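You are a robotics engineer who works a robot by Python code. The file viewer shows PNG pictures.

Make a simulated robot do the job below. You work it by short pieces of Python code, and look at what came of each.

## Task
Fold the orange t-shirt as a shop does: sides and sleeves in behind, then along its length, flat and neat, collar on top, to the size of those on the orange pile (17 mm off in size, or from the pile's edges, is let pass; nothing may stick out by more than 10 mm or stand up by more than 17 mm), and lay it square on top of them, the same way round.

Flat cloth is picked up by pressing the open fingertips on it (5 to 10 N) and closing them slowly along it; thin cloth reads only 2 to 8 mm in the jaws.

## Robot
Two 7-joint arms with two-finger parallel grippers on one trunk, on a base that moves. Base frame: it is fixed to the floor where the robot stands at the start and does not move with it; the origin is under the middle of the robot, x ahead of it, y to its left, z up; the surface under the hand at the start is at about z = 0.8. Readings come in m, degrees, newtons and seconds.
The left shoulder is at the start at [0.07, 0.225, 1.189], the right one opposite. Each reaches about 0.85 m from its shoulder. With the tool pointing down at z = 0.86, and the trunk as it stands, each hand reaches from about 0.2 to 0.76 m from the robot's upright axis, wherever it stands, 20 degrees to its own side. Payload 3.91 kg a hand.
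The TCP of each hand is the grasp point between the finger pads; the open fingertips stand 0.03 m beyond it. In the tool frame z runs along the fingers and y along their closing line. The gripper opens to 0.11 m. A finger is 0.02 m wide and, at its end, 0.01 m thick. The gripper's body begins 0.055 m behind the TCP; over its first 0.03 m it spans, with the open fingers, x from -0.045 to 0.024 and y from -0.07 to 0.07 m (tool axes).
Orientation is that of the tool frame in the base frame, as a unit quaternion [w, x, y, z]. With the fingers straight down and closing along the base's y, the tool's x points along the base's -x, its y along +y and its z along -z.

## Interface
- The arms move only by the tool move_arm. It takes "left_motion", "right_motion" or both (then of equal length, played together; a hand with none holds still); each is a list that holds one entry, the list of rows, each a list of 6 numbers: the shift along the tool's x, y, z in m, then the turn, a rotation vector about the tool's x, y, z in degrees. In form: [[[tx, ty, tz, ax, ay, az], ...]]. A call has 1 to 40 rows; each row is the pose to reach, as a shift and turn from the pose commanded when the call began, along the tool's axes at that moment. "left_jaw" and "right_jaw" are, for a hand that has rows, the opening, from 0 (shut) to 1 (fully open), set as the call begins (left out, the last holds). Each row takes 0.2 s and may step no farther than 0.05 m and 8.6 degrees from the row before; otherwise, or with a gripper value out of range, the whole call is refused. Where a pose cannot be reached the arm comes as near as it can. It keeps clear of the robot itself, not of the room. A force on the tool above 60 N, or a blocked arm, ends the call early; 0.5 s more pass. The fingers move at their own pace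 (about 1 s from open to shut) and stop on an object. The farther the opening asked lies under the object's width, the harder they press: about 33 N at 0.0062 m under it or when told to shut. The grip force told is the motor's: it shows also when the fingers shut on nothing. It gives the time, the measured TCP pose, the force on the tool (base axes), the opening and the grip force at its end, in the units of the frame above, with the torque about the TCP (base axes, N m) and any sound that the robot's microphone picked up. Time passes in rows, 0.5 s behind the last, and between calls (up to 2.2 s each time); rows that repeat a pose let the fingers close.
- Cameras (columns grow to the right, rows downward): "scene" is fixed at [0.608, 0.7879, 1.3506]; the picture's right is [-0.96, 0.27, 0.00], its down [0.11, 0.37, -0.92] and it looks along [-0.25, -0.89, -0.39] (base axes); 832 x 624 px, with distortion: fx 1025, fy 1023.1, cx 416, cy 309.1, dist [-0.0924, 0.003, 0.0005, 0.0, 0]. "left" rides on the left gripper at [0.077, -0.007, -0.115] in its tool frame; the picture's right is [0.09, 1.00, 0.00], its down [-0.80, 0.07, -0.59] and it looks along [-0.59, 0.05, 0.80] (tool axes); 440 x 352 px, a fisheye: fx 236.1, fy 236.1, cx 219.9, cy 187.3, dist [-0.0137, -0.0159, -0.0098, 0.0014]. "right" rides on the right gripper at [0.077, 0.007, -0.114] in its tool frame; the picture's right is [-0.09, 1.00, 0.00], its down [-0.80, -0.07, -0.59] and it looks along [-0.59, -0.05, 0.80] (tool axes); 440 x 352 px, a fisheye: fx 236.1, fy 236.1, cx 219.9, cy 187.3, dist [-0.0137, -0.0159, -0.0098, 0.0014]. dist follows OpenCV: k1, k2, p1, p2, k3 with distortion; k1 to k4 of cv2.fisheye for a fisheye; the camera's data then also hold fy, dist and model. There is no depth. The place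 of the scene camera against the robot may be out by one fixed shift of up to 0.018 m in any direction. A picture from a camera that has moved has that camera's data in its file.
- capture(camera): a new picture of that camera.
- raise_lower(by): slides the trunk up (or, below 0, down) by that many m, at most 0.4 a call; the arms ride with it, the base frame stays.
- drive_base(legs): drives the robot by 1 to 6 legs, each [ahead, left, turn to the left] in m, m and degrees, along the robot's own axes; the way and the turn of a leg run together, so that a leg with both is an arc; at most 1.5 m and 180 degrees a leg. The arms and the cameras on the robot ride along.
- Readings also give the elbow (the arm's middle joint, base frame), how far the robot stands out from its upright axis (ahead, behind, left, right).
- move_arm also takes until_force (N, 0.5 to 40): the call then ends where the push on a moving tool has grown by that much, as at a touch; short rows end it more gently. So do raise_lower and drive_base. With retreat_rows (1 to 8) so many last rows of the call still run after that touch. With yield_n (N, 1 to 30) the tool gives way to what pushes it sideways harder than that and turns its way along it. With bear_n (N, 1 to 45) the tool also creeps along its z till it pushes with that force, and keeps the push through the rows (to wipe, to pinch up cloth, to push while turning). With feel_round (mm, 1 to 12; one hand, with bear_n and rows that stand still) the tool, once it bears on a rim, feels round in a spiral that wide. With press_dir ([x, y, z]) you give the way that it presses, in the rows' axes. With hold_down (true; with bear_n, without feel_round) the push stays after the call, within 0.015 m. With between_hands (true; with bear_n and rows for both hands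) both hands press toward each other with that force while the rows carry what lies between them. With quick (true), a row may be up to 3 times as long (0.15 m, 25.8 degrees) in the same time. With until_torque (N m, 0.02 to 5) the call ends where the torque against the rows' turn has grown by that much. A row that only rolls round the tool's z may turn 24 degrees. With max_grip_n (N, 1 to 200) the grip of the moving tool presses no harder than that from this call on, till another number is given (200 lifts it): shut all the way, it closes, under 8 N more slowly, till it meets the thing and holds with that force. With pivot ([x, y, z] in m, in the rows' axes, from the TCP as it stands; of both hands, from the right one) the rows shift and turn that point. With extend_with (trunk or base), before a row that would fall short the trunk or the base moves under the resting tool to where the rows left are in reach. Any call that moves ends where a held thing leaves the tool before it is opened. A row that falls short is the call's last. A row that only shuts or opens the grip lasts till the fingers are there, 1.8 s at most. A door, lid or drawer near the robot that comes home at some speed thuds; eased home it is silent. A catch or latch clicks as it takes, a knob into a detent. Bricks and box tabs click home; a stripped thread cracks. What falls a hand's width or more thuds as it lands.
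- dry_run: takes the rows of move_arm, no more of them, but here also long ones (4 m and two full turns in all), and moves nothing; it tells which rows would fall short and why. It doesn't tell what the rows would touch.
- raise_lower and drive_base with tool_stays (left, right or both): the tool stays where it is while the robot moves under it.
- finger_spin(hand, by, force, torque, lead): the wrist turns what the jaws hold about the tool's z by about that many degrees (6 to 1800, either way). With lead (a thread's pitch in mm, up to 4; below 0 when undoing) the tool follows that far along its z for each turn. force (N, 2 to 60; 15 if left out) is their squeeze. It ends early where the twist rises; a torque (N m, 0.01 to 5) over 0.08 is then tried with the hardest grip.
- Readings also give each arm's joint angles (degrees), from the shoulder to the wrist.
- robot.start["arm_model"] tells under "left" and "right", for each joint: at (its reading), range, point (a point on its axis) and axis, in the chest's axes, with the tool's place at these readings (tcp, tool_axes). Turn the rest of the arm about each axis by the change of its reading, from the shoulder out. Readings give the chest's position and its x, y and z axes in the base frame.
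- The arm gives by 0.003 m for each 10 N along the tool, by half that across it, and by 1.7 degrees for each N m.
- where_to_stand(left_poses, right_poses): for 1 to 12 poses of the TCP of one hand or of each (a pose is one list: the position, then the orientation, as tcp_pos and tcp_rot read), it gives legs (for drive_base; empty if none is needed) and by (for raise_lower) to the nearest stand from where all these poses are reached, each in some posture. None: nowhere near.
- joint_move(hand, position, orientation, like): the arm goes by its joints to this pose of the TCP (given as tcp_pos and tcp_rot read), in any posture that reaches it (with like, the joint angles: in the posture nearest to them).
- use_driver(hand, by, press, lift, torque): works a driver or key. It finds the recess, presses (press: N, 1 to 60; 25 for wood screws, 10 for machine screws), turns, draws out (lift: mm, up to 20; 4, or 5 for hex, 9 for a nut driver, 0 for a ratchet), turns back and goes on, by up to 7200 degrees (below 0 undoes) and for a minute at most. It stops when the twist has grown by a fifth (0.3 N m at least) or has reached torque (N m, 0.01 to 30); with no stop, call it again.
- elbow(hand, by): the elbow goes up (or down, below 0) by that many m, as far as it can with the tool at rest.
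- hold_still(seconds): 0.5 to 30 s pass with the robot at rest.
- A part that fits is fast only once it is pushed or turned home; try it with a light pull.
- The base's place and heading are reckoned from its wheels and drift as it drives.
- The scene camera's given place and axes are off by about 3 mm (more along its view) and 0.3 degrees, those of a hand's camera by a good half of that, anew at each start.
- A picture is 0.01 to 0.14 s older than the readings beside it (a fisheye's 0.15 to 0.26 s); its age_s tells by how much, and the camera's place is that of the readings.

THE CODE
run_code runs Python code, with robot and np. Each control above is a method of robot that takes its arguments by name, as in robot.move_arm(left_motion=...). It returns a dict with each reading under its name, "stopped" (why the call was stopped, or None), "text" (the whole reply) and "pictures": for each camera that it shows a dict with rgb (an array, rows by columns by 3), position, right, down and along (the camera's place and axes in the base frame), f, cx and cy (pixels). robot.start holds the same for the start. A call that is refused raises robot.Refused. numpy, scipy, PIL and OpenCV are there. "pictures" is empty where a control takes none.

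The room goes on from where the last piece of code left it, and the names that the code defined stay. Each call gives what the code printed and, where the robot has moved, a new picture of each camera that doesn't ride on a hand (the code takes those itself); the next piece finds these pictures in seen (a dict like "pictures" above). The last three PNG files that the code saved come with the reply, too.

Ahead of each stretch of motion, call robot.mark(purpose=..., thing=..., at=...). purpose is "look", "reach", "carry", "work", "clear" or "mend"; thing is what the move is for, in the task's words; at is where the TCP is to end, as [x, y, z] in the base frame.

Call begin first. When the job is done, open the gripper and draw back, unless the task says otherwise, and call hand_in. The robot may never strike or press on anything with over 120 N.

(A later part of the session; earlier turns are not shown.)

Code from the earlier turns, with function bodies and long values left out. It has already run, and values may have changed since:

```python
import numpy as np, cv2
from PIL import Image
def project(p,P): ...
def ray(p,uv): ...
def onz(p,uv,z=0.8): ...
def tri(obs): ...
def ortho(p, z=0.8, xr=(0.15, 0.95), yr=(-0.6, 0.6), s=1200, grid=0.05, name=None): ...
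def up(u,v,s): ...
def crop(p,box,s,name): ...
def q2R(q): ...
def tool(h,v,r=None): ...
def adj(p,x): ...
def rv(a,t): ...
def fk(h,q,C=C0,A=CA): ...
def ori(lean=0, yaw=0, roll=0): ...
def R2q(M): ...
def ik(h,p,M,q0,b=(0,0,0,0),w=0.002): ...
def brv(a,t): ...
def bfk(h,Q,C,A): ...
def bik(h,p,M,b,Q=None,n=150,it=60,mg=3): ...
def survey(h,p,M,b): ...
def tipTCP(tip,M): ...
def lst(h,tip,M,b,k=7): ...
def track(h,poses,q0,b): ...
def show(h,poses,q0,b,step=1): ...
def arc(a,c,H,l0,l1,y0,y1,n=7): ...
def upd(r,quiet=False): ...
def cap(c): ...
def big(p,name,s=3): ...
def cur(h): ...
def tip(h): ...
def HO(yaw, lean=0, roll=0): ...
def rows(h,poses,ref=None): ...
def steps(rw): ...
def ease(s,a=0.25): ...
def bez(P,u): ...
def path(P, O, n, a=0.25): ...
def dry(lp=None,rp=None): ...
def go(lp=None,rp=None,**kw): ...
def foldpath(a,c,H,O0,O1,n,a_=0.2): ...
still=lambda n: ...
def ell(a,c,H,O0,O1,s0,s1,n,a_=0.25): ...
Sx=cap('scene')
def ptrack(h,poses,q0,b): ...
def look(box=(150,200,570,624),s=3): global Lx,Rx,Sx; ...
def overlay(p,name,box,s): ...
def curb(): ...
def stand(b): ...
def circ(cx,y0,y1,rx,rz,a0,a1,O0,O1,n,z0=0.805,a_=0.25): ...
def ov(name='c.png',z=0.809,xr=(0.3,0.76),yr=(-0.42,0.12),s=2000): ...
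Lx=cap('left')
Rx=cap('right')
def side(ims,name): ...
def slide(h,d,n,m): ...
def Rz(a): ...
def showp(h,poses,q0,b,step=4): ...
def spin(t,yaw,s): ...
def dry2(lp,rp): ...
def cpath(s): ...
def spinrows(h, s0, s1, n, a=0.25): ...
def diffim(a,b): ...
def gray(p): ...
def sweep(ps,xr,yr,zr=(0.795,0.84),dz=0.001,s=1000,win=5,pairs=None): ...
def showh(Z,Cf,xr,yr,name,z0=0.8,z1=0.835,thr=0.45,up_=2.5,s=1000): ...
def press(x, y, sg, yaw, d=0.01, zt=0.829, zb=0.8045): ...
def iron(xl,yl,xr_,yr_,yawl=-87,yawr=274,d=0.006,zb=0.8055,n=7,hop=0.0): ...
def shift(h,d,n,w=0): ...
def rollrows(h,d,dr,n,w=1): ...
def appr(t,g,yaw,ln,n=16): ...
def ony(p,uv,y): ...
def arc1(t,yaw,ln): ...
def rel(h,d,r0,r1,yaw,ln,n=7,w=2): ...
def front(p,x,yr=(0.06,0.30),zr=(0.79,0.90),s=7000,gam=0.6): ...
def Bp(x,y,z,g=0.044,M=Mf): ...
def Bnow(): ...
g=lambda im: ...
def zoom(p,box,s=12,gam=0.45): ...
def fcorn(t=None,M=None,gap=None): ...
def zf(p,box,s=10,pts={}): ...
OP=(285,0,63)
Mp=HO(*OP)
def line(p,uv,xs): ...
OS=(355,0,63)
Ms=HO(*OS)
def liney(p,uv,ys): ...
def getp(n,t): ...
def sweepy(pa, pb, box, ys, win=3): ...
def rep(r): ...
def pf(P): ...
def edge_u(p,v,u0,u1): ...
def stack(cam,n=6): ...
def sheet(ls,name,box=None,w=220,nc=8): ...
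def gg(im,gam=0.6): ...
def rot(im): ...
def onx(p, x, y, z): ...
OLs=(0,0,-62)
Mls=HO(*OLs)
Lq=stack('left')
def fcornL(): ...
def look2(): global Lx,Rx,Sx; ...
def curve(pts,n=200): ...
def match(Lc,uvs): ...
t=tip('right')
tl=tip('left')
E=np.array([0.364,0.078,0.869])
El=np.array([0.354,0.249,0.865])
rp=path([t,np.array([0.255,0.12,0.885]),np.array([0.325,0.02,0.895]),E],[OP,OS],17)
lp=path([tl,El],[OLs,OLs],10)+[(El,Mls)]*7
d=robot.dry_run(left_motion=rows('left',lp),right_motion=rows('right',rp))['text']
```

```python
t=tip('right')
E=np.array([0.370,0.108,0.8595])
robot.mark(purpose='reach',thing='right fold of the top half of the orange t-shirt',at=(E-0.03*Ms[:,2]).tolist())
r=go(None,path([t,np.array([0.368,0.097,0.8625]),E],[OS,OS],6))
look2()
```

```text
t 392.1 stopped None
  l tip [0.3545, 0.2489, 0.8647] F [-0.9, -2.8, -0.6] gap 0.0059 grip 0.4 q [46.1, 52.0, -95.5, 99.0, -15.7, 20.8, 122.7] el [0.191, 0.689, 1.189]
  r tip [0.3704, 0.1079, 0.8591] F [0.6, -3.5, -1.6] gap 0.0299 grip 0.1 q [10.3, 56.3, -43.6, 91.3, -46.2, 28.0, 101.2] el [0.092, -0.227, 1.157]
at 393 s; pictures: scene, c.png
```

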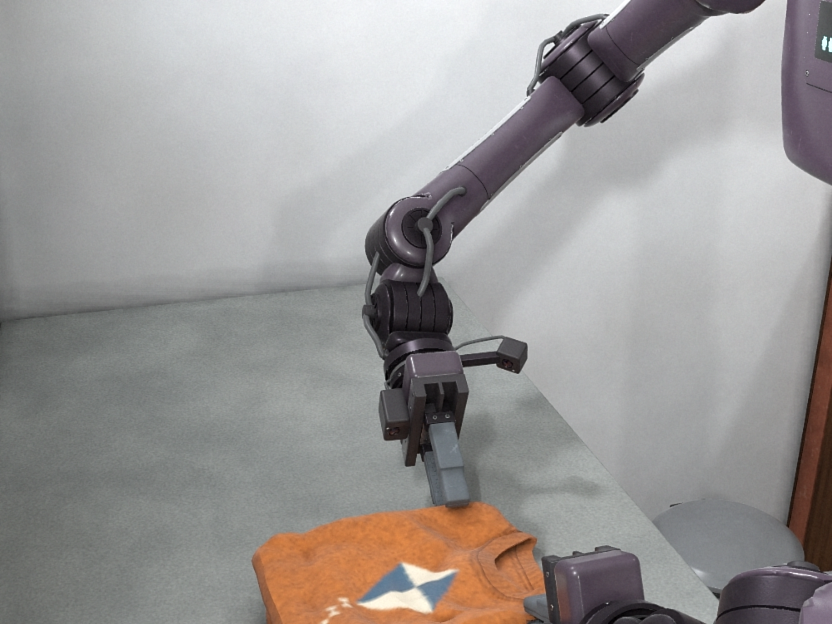

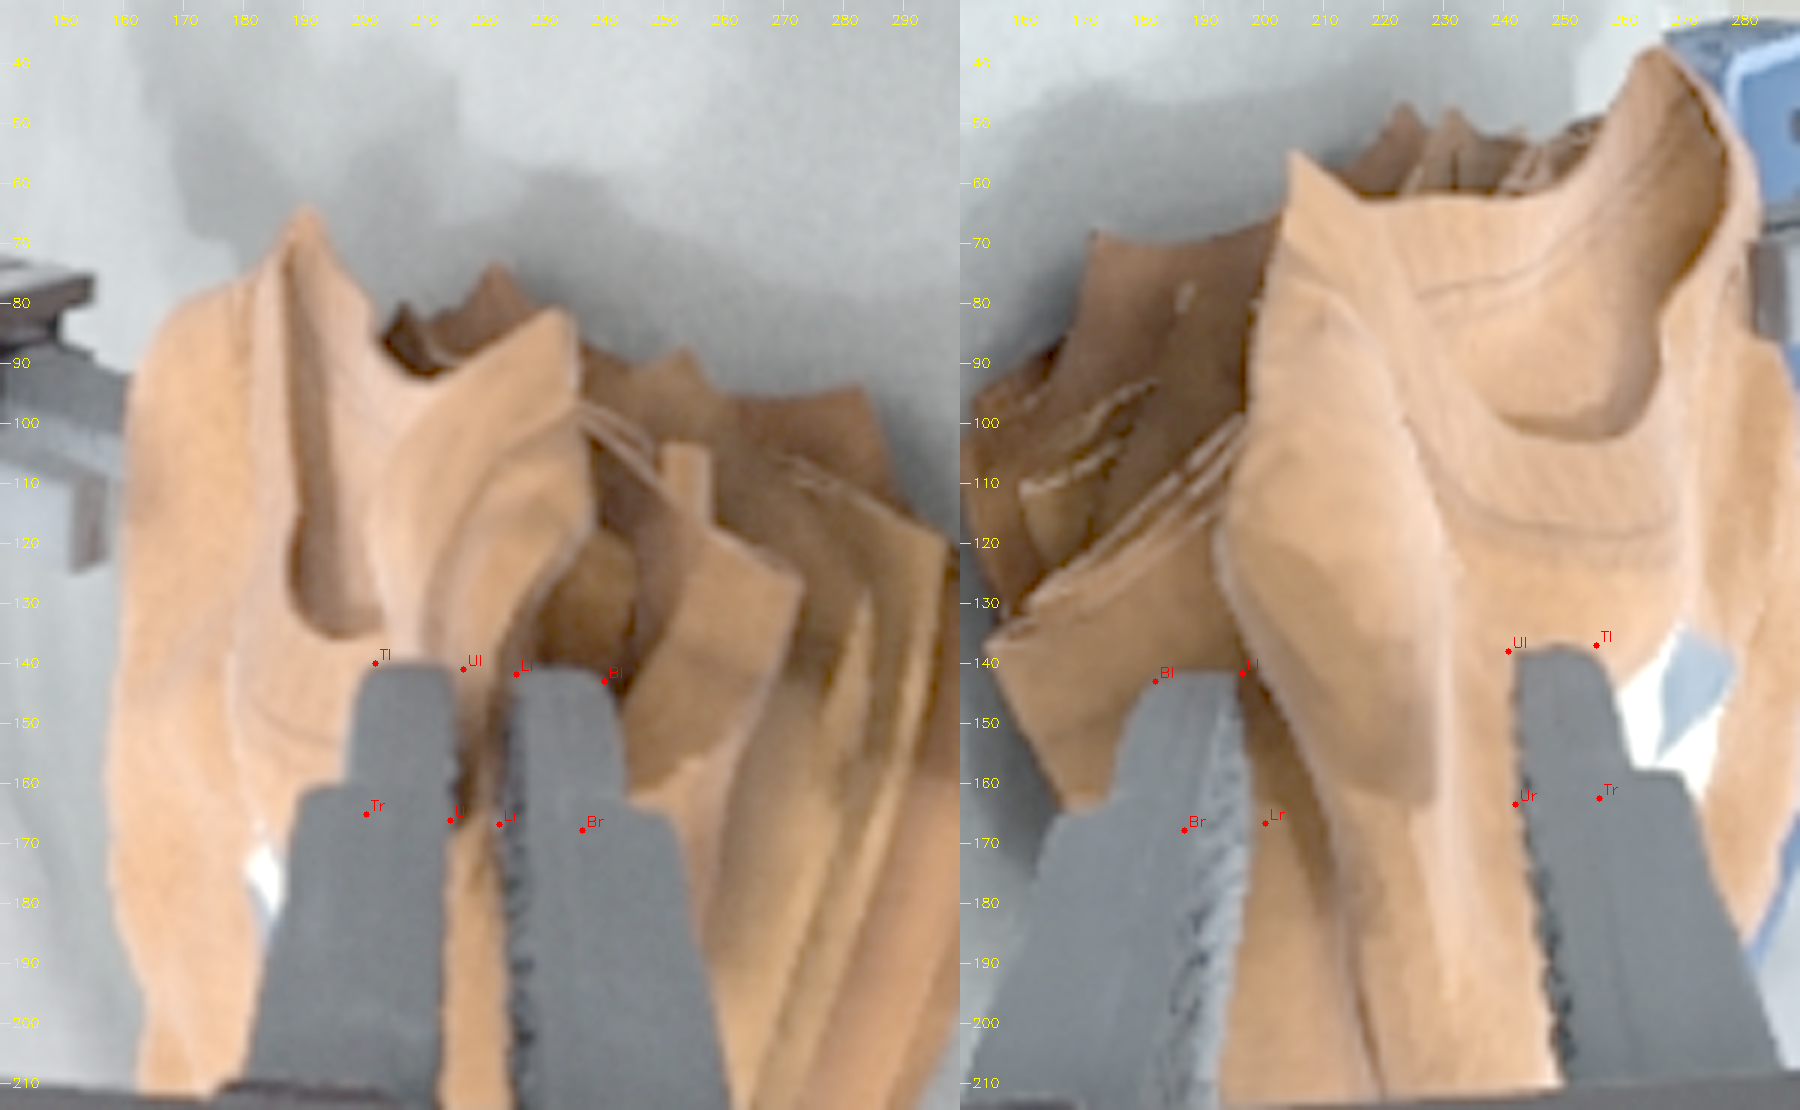

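```python
t=tip('right');tl=tip('left')
E0=np.array([0.3705,0.110,0.8585]);E=np.array([0.3745,0.096,0.859]);El=np.array([0.358,0.2455,0.862])
robot.mark(purpose='work',thing='top half of the orange t-shirt',at=(E-0.03*Ms[:,2]).tolist())
rp=path([t,E0],[OS,OS],3)+[(E0,Ms)]*1+path([E0,E],[OS,OS],7)
lp=[(tl,Mls)]*4+path([tl,El],[OLs,OLs],7)
r=go(lp,rp,right_jaw=0.007/0.11)
look2()
```

```text
t 395.2 stopped None
  l tip [0.3582, 0.2456, 0.8622] F [-0.7, -2.9, 0.3] gap 0.0059 grip 0.1 q [46.1, 51.0, -95.3, 97.9, -15.9, 21.0, 122.8] el [0.194, 0.685, 1.186]
  r tip [0.3744, 0.0961, 0.8591] F [1.8, -1.2, -3.5] gap 0.007 grip 0.2 q [10.6, 56.9, -43.3, 89.8, -46.9, 29.6, 100.5] el [0.0931, -0.229, 1.159]
at 395 s; pictures: scene, c.png
```

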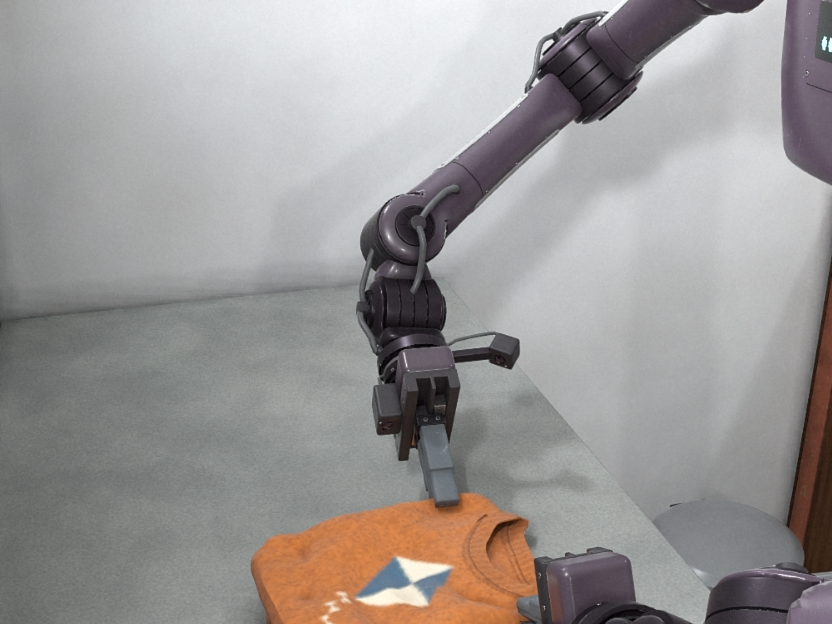

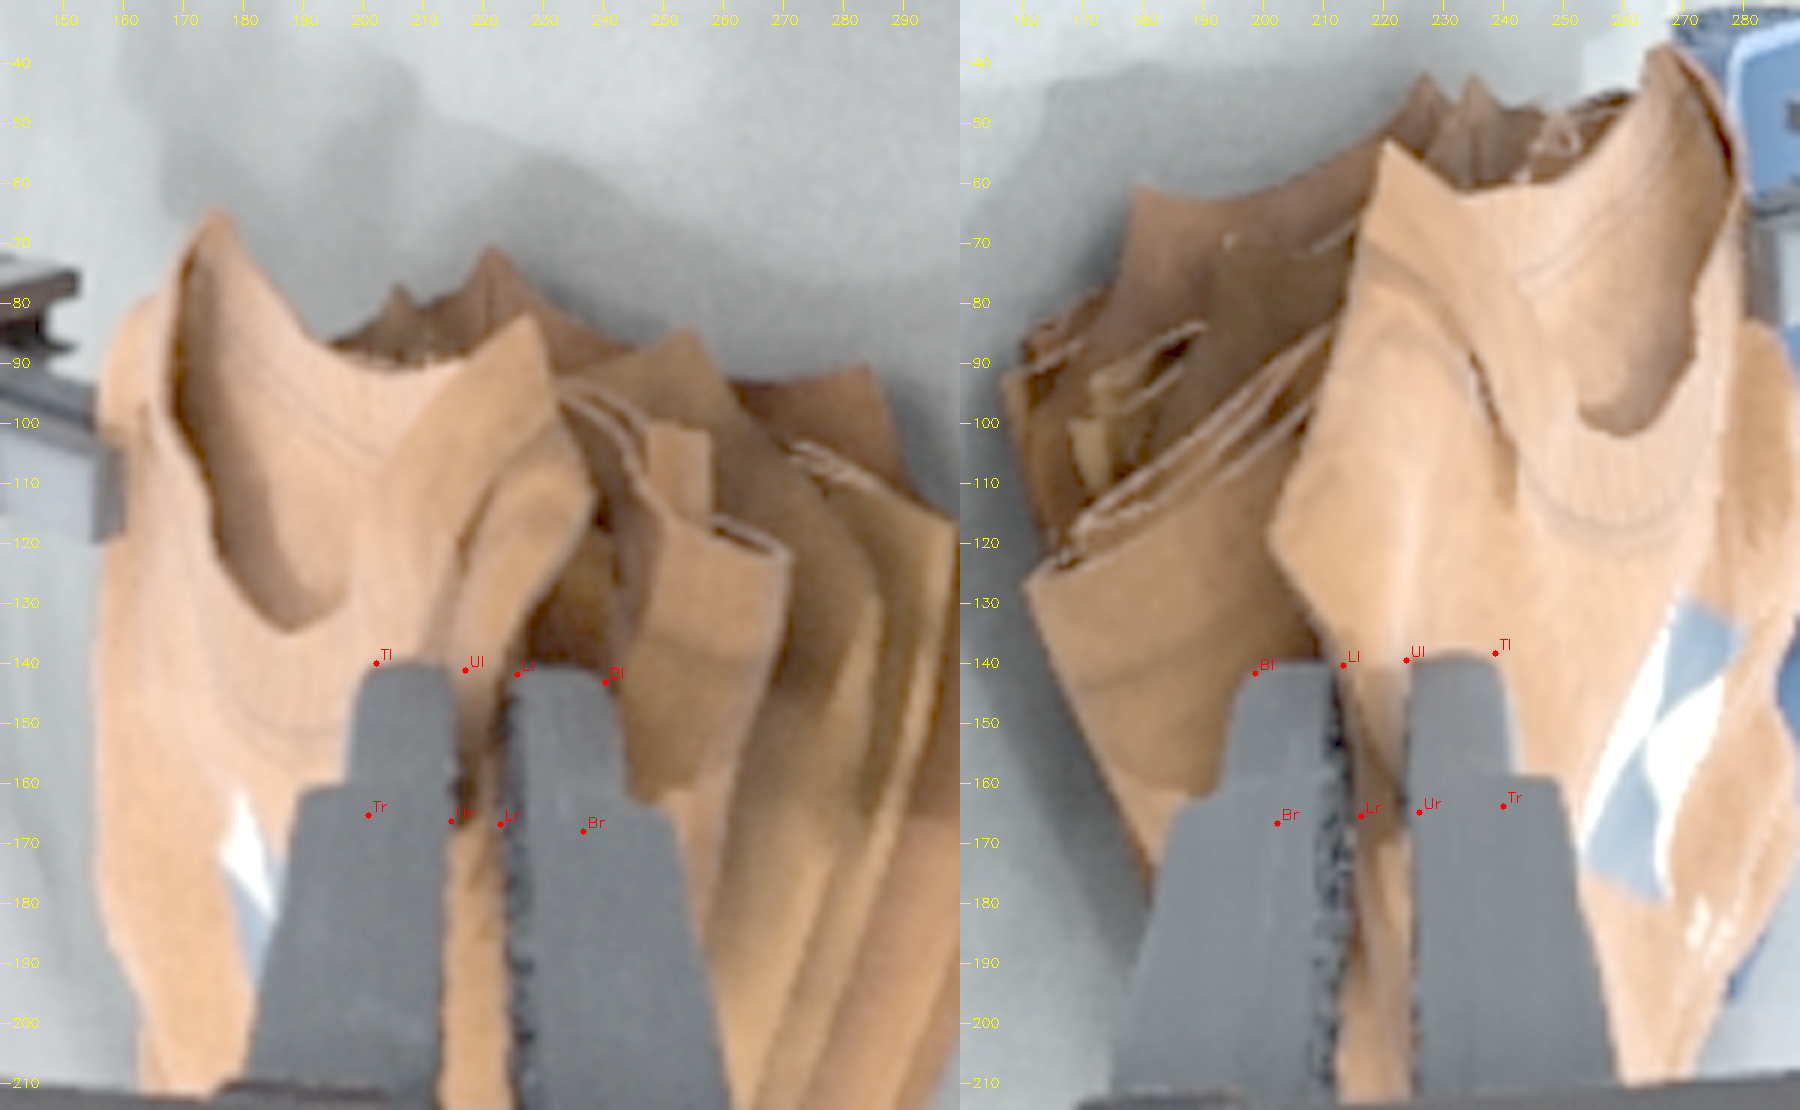

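```python
Lq7,Rq7=Lx,Rx
print('collar R',tri([(Lx,(175.5,64)),(Rx,(220.7,53)),(Sx,(528,519))]))
print('collar L',tri([(Lx,(227.5,82)),(Rx,(266.5,36.5))]))
print('lobe',liney(Rx,(160,127.5),[0.080,0.0825,0.085]))
print('R corner',liney(Rx,(201,119),[0.084,0.088,0.092]))
print('left hem tip',liney(Lx,(271.5,122),[0.265,0.268,0.27]))
print('L corner',liney(Lx,(238,113),[0.26,0.263,0.266]))
for v in (563,575,587,599):
    u=edge_u(Sx,v,235,300);print(v,round(u,1),pf(onz(Sx,[(u,v)],0.855)[0]).round(4))
```

```text
collar R (array([0.31075496, 0.12271344, 0.85534429]), [0.0002, 0.0007, 0.0007])
collar L (array([0.30932477, 0.23445981, 0.85542149]), [0.0002, 0.0002])
lobe [[0.3489, 0.08, 0.8263], [0.3504, 0.0825, 0.8237], [0.3519, 0.085, 0.8212]]
R corner [[0.3428, 0.084, 0.8571], [0.3449, 0.088, 0.8543], [0.347, 0.092, 0.8516]]
left hem tip [[0.3283, 0.265, 0.8387], [0.327, 0.268, 0.8415], [0.3261, 0.27, 0.8433]]
L corner [[0.3228, 0.26, 0.8615], [0.3217, 0.263, 0.8635], [0.3205, 0.266, 0.8655]]
563 251.0 [0.536  0.1131]
575 252.8 [0.5376 0.1284]
587 256.8 [0.5376 0.1437]
599 260.7 [0.5376 0.1585]
at 395 s; pictures: none, as the robot has not moved
```

```python
t=tip('right');tl=tip('left')
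t1=t+Ms[:,1]*0.0065;l1=tl-Mls[:,1]*0.0055
E=np.array([0.372,0.056,0.880]);El=np.array([0.358,0.295,0.882])
robot.mark(purpose='clear',thing='top half of the orange t-shirt',at=(E-0.03*Ms[:,2]).tolist())
rp=path([t,t1],[OS,OS],3)+path([t1,t1+np.array([-0.001,-0.025,0.003]),E],[OS,OS],8)
lp=path([tl,l1],[OLs,OLs],3)+path([l1,l1+np.array([0,0.027,0.002]),El],[OLs,OLs],8)
r=go(lp,rp,right_jaw=0.020/0.11,left_jaw=0.018/0.11)
look2()
Image.fromarray(zoom(Sx,(240,480,610,624),4)).save('d.png')
```

```text
t 397.9 stopped None
  l tip [0.358, 0.2949, 0.8816] F [0.8, -1.6, -1.0] gap 0.0179 grip 0.0 q [48.6, 59.5, -96.2, 101.8, -16.7, 25.4, 122.7] el [0.174, 0.713, 1.215]
  r tip [0.3714, 0.0556, 0.8798] F [1.4, 1.1, -1.6] gap 0.02 grip 0.1 q [8.3, 63.1, -40.0, 92.0, -47.6, 34.0, 101.6] el [0.082, -0.247, 1.186]
at 398 s; pictures: scene, c.png, d.png
```

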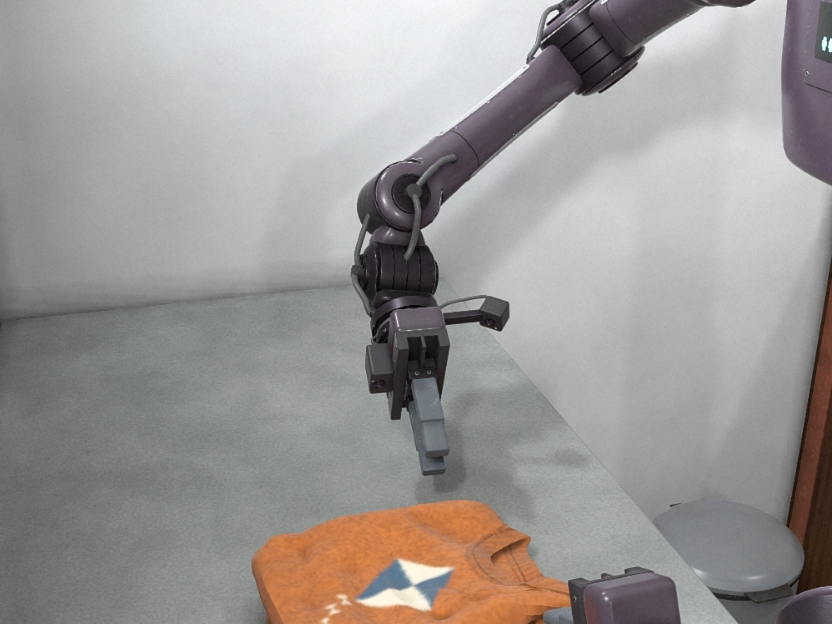

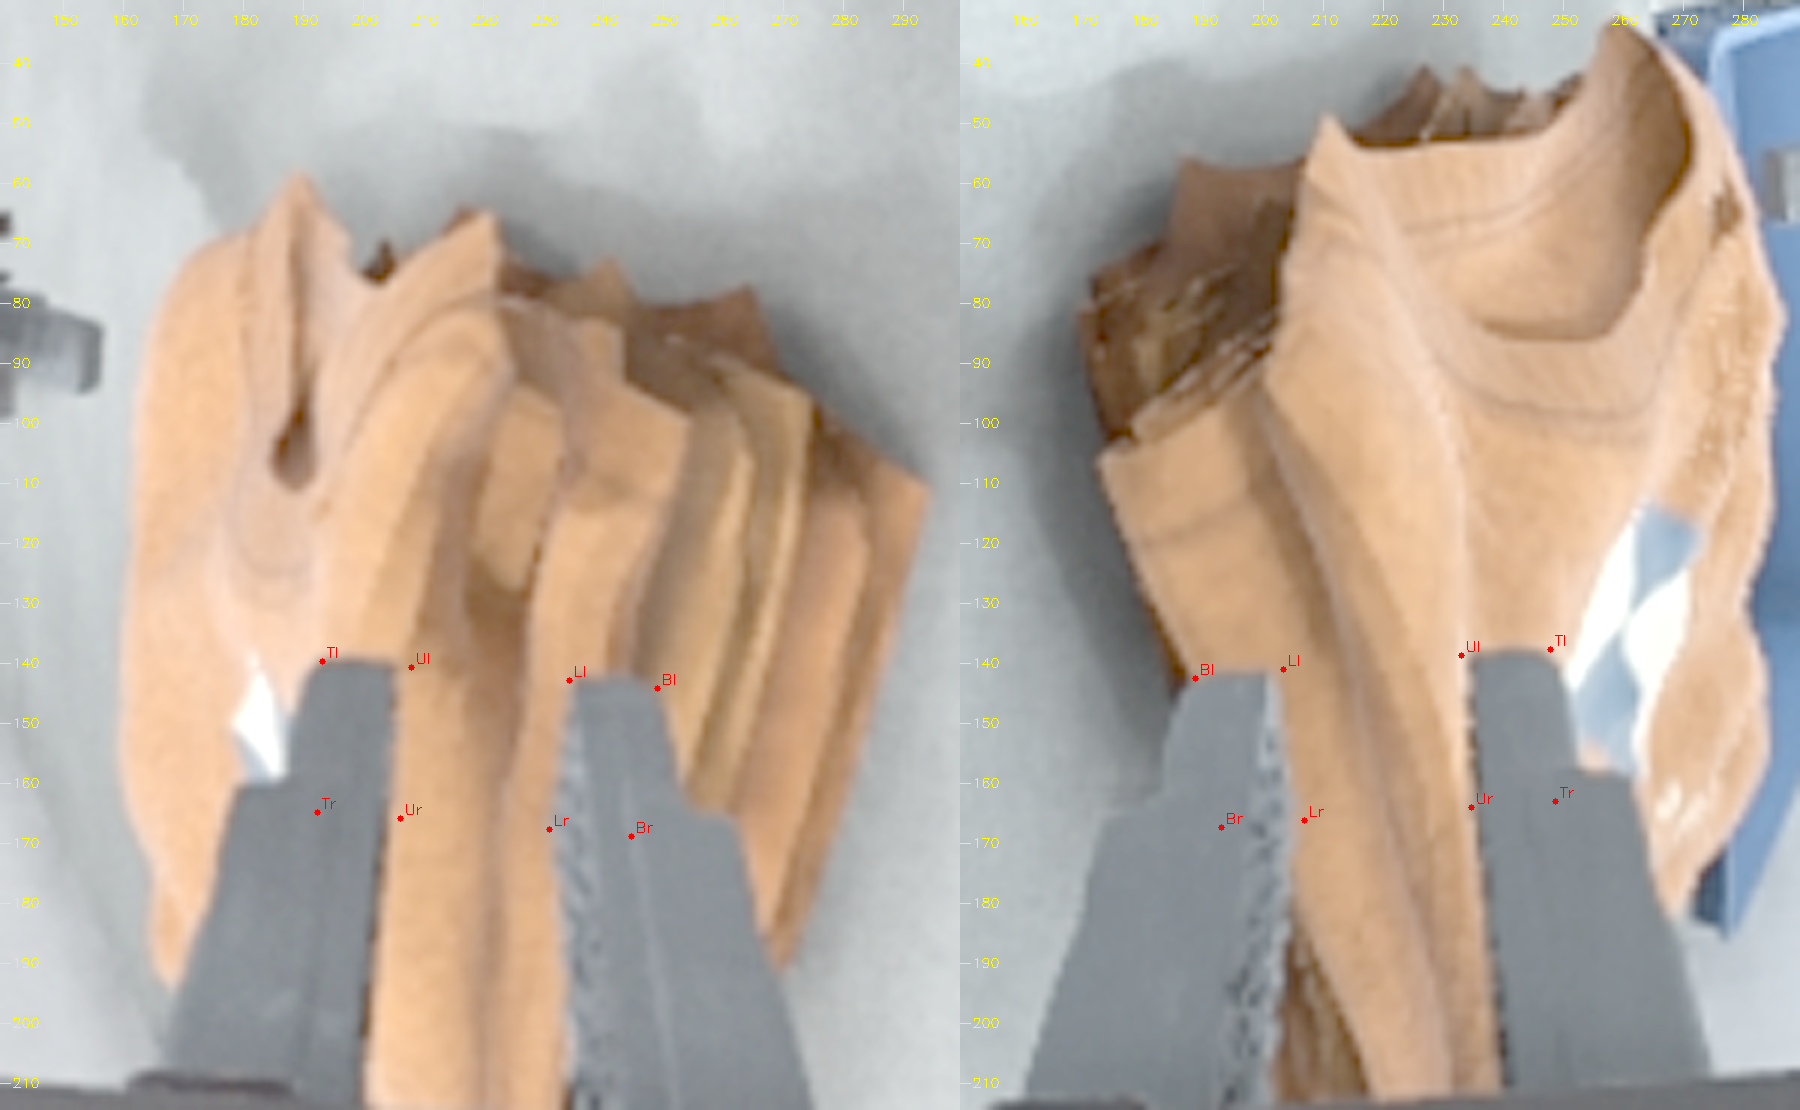

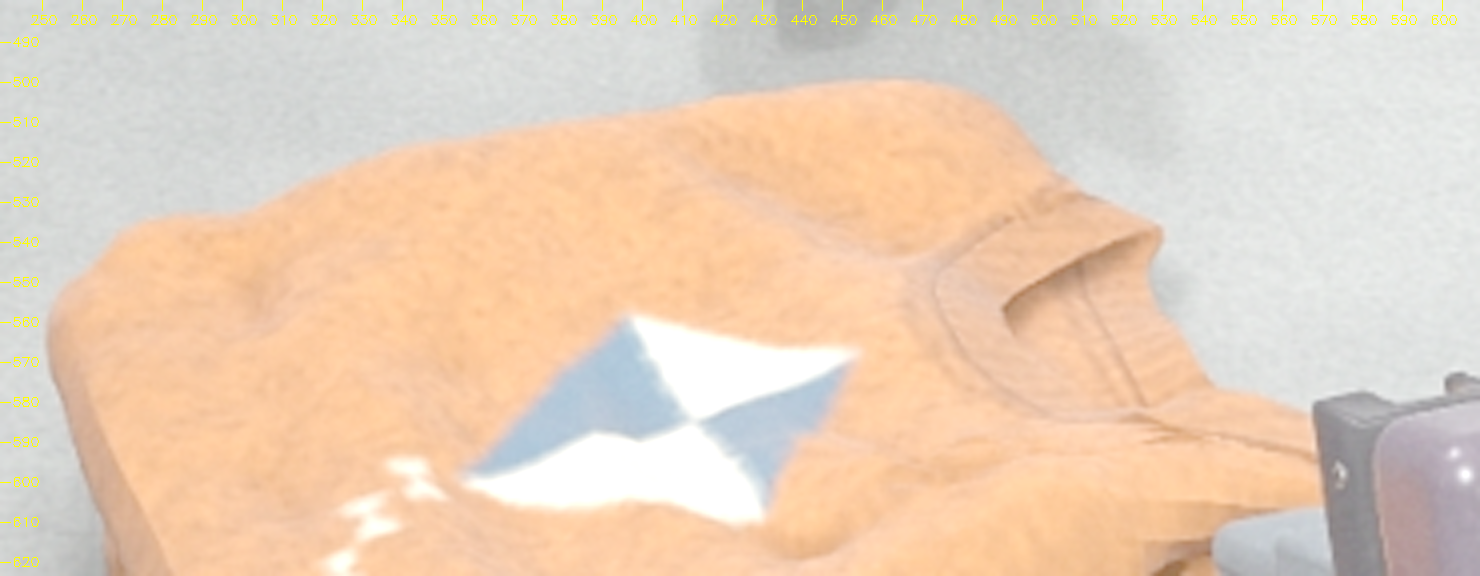

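```python
Lq8,Rq8,Sq8=stack('left'),stack('right'),stack('scene')
Image.fromarray(np.hstack([zoom(Lq8,(180,55,270,185),9),zoom(Lq,(170,55,260,185),9)])).save('c.png')
Image.fromarray(np.hstack([zoom(Rq8,(235,25,295,145),9),zoom(Sq8,(490,560,590,624),10).repeat(1,0)[:640].copy() if False else np.pad(zoom(Sq8,(490,560,590,624),10),((0,440),(0,0),(0,0)))])).save('d.png')
print('collar R',tri([(Lq8,(189.5,58.5)),(Rq8,(210.7,48.5)),(Sq8,(530,537))]))
print('collar L',tri([(Lq8,(220.5,65)),(Rq8,(258,33))]))
print('lobe',liney(Rq8,(172,106),[0.080,0.0825,0.085]))
print('R corner',liney(Rq8,(200,93),[0.084,0.088,0.092]))
print('left hem tip',liney(Lq8,(254.5,99),[0.265,0.268,0.27,0.272]))
for uv in [(272,42),(279,58),(283,70),(287,82),(285,100),(283,120)]: print(uv,liney(Rq8,uv,[0.24,0.255]))
for n,uv in [('corner',(224,92)),('ridge',(213,108)),('ridge',(208,135)),('lobe front',(232.5,98)),('lobe top',(224,94)),('lobe back',(227,127)),('crest',(195,115))]: print(n,liney(Lq8,uv,[0.25,0.257,0.264]))
```

```text
collar R (array([0.31067445, 0.12945285, 0.84228241]), [0.0003, 0.0007, 0.001])
collar L (array([0.30527045, 0.23228607, 0.8534531 ]), [0.0005, 0.0005])
lobe [[0.3484, 0.08, 0.8262], [0.3495, 0.0825, 0.824], [0.3507, 0.085, 0.8218]]
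R corner [[0.3383, 0.084, 0.8535], [0.3398, 0.088, 0.8508], [0.3413, 0.092, 0.8481]]
left hem tip [[0.3281, 0.265, 0.8363], [0.3271, 0.268, 0.8386], [0.3265, 0.27, 0.8402], [0.3259, 0.272, 0.8417]]
(272, 42) [[0.3189, 0.24, 0.8684], [0.3206, 0.255, 0.8642]]
(279, 58) [[0.3407, 0.24, 0.8761], [0.3435, 0.255, 0.8723]]
(283, 70) [[0.357, 0.24, 0.8807], [0.3607, 0.255, 0.8771]]
(287, 82) [[0.3735, 0.24, 0.8855], [0.378, 0.255, 0.8822]]
(285, 100) [[0.4001, 0.24, 0.8822], [0.4059, 0.255, 0.8787]]
(283, 120) [[0.4314, 0.24, 0.8791], [0.4387, 0.255, 0.8754]]
corner [[0.3257, 0.25, 0.8573], [0.3237, 0.257, 0.8614], [0.3218, 0.264, 0.8655]]
ridge [[0.3395, 0.25, 0.8663], [0.337, 0.257, 0.87], [0.3345, 0.264, 0.8737]]
ridge [[0.3643, 0.25, 0.869], [0.3608, 0.257, 0.8726], [0.3572, 0.264, 0.8762]]
lobe front [[0.3314, 0.25, 0.8483], [0.3292, 0.257, 0.8528], [0.327, 0.264, 0.8572]]
lobe top [[0.3275, 0.25, 0.8571], [0.3255, 0.257, 0.8612], [0.3234, 0.264, 0.8653]]
lobe back [[0.3588, 0.25, 0.8505], [0.3555, 0.257, 0.8549], [0.3521, 0.264, 0.8592]]
crest [[0.3443, 0.25, 0.8823], [0.3416, 0.257, 0.8853], [0.3388, 0.264, 0.8884]]
at 398 s; pictures: c.png, d.png
```

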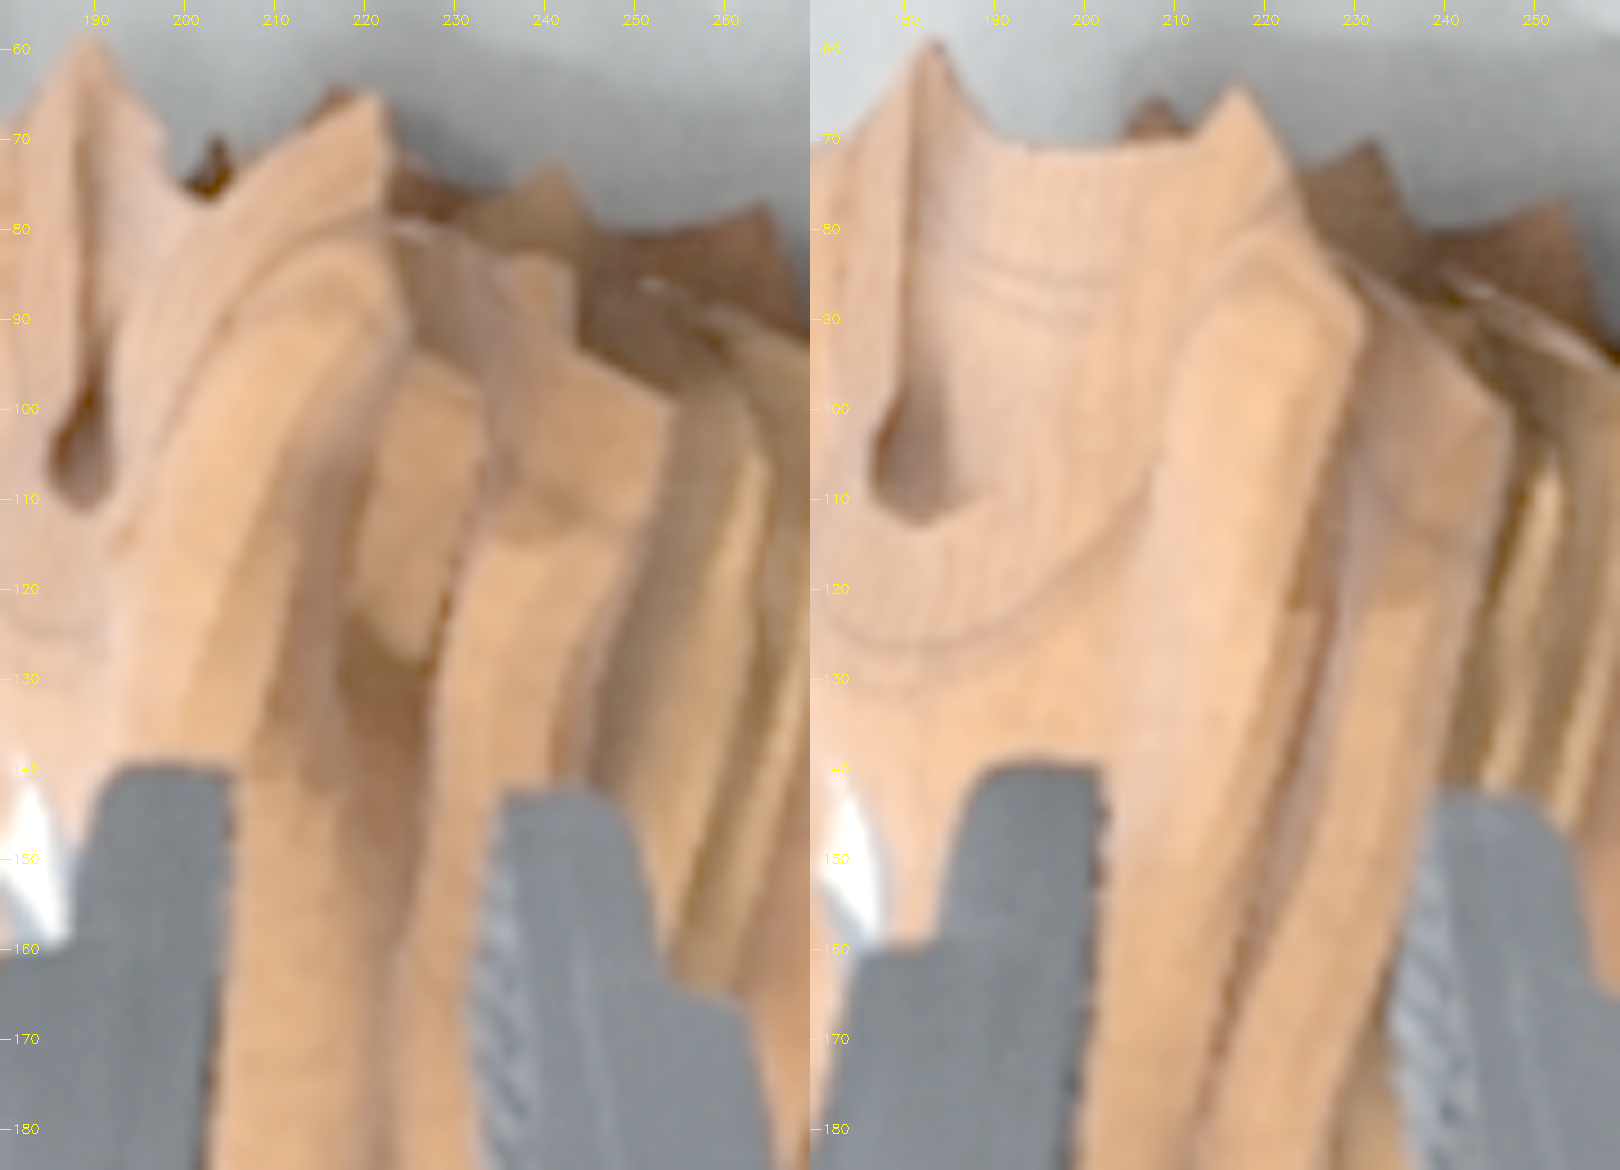

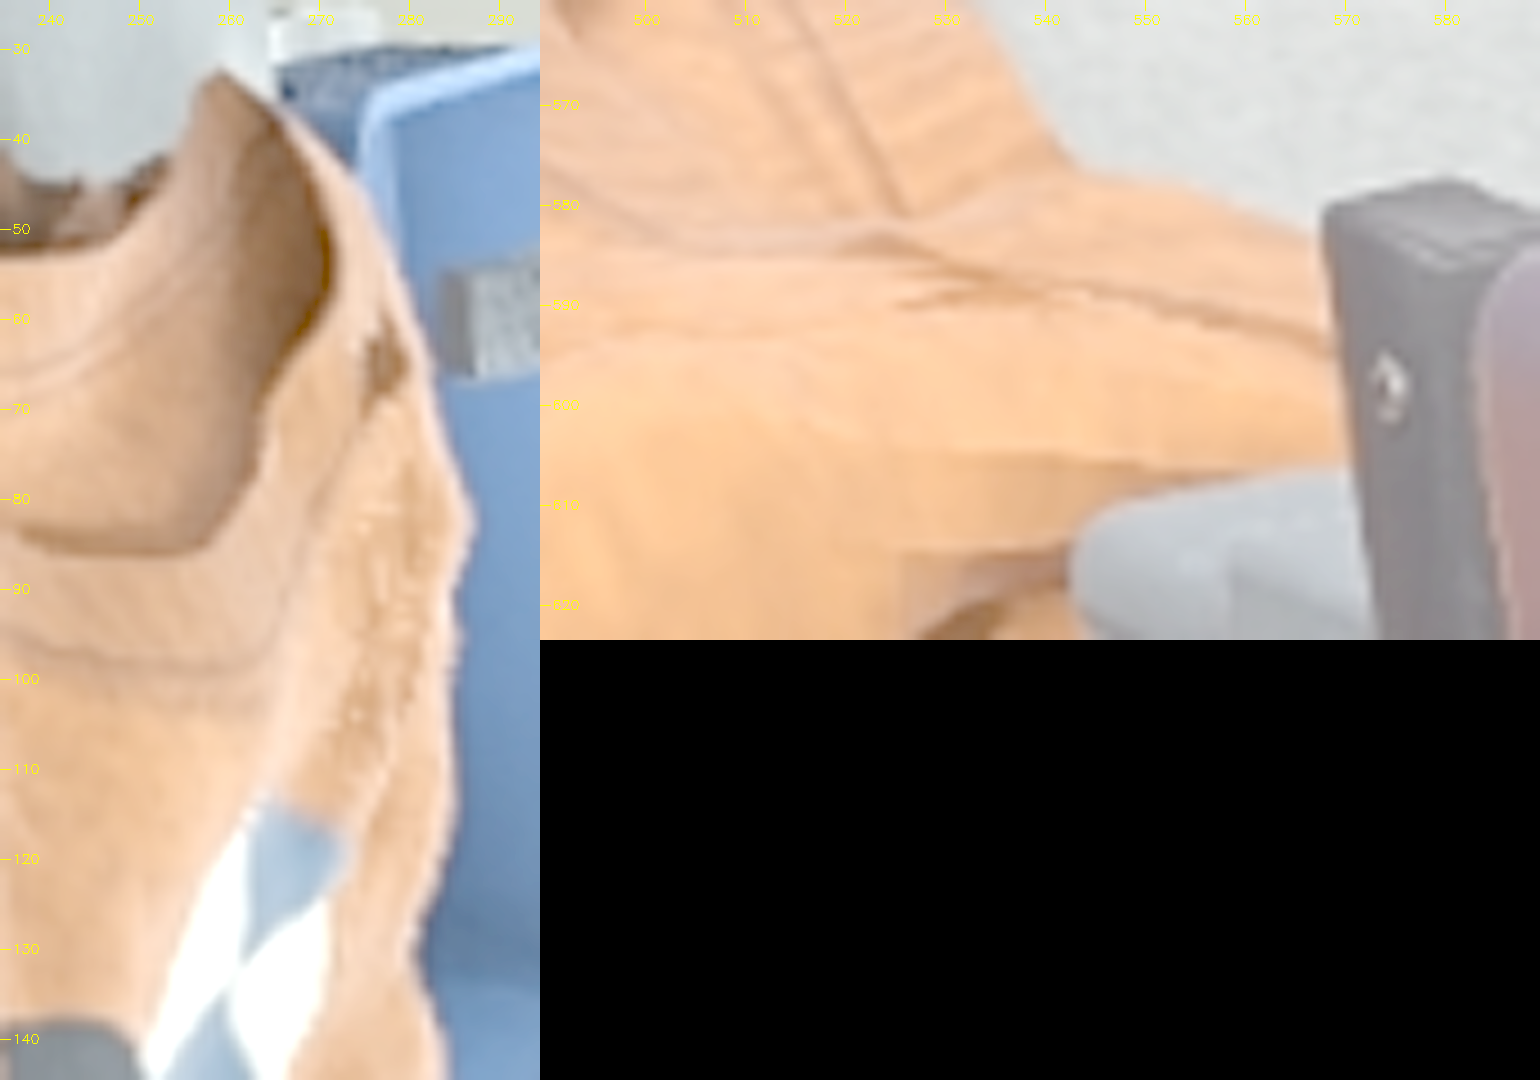

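```python
t=tip('right')
E=np.array([0.281,0.2165,0.869])
rpA=path([t,np.array([0.31,-0.01,0.90]),np.array([0.235,0.06,0.89]),E],[OS,np.array([300,0,63]),OP,OP],20)
for i,(c,C) in enumerate(rpA): print(i,c.round(3),(c-0.145*C[:,2]+0.077*C[:,0]).round(3))
print(steps(rows('right',rpA)),robot.dry_run(right_motion=rows('right',rpA))['text'])
```

```text
0 [0.37  0.054 0.88 ] [ 0.28  -0.066  0.946]
1 [0.366 0.051 0.881] [ 0.27  -0.064  0.947]
2 [0.36  0.045 0.883] [ 0.253 -0.061  0.949]
3 [0.351 0.039 0.885] [ 0.233 -0.053  0.951]
4 [0.34  0.034 0.887] [ 0.21  -0.041  0.953]
5 [0.328 0.031 0.889] [ 0.188 -0.025  0.955]
6 [0.316 0.032 0.89 ] [ 0.171 -0.007  0.956]
7 [0.305 0.036 0.891] [0.156 0.013 0.957]
8 [0.295 0.043 0.891] [0.145 0.034 0.956]
9 [0.286 0.053 0.89 ] [0.136 0.056 0.956]
10 [0.278 0.066 0.889] [0.129 0.08  0.954]
11 [0.273 0.082 0.887] [0.124 0.104 0.953]
12 [0.269 0.1   0.884] [0.121 0.129 0.95 ]
13 [0.267 0.122 0.882] [0.12  0.156 0.947]
14 [0.267 0.146 0.878] [0.122 0.183 0.944]
15 [0.27  0.169 0.875] [0.125 0.209 0.941]
16 [0.274 0.189 0.873] [0.129 0.23  0.938]
17 [0.278 0.204 0.871] [0.133 0.245 0.936]
18 [0.28  0.213 0.869] [0.135 0.254 0.935]
19 [0.281 0.216 0.869] [0.136 0.257 0.935]
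(np.float64(0.025), np.float64(8.0)) every row is in reach
at 398 s; pictures: scene
```

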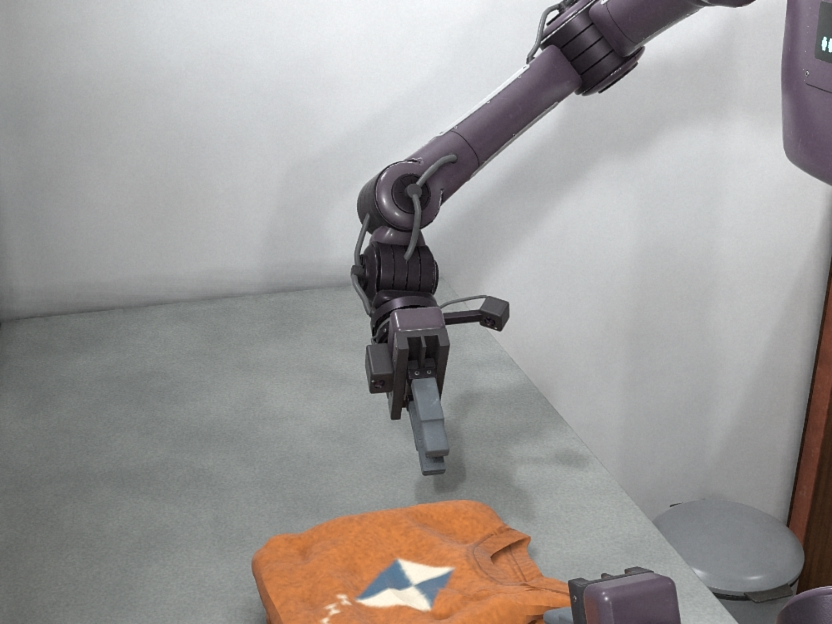

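```python
robot.mark(purpose='mend',thing='collar of the orange t-shirt',at=(E-0.03*Mp[:,2]).tolist())
r=go(None,rpA[:10],right_jaw=0.024/0.11)
Rq9=stack('right',4)
r=go(None,rpA[10:])
look2()
Image.fromarray(np.hstack([zoom(Rq9,(170,50,290,170),8),zoom(Rx,(195,55,300,175),8)])).save('d.png')
```

```text
t 401.0 stopped None
  l tip [0.3578, 0.2952, 0.882] F [0.9, -1.3, -1.0] gap 0.0179 grip 0.1 q [48.7, 59.4, -96.2, 101.7, -16.9, 25.5, 122.8] el [0.174, 0.713, 1.215]
  r tip [0.2862, 0.0528, 0.8894] F [1.4, -0.1, -1.5] gap 0.024 grip 0.0 q [-56.0, 60.7, -23.7, 123.7, 27.0, 5.9, 115.3] el [-0.072, -0.242, 1.228]
t 403.5 stopped None
  l tip [0.3578, 0.2961, 0.8819] F [0.9, -1.3, 0.0] gap 0.0179 grip 0.1 q [48.6, 59.2, -96.2, 101.4, -16.8, 25.6, 122.7] el [0.175, 0.712, 1.216]
  r tip [0.2808, 0.2173, 0.8697] F [1.9, -2.2, -1.0] gap 0.024 grip 0.0 q [-42.7, 19.5, -47.5, 113.2, 36.8, 1.1, 84.4] el [-0.139, -0.071, 1.11]
at 403 s; pictures: scene, c.png, d.png
```

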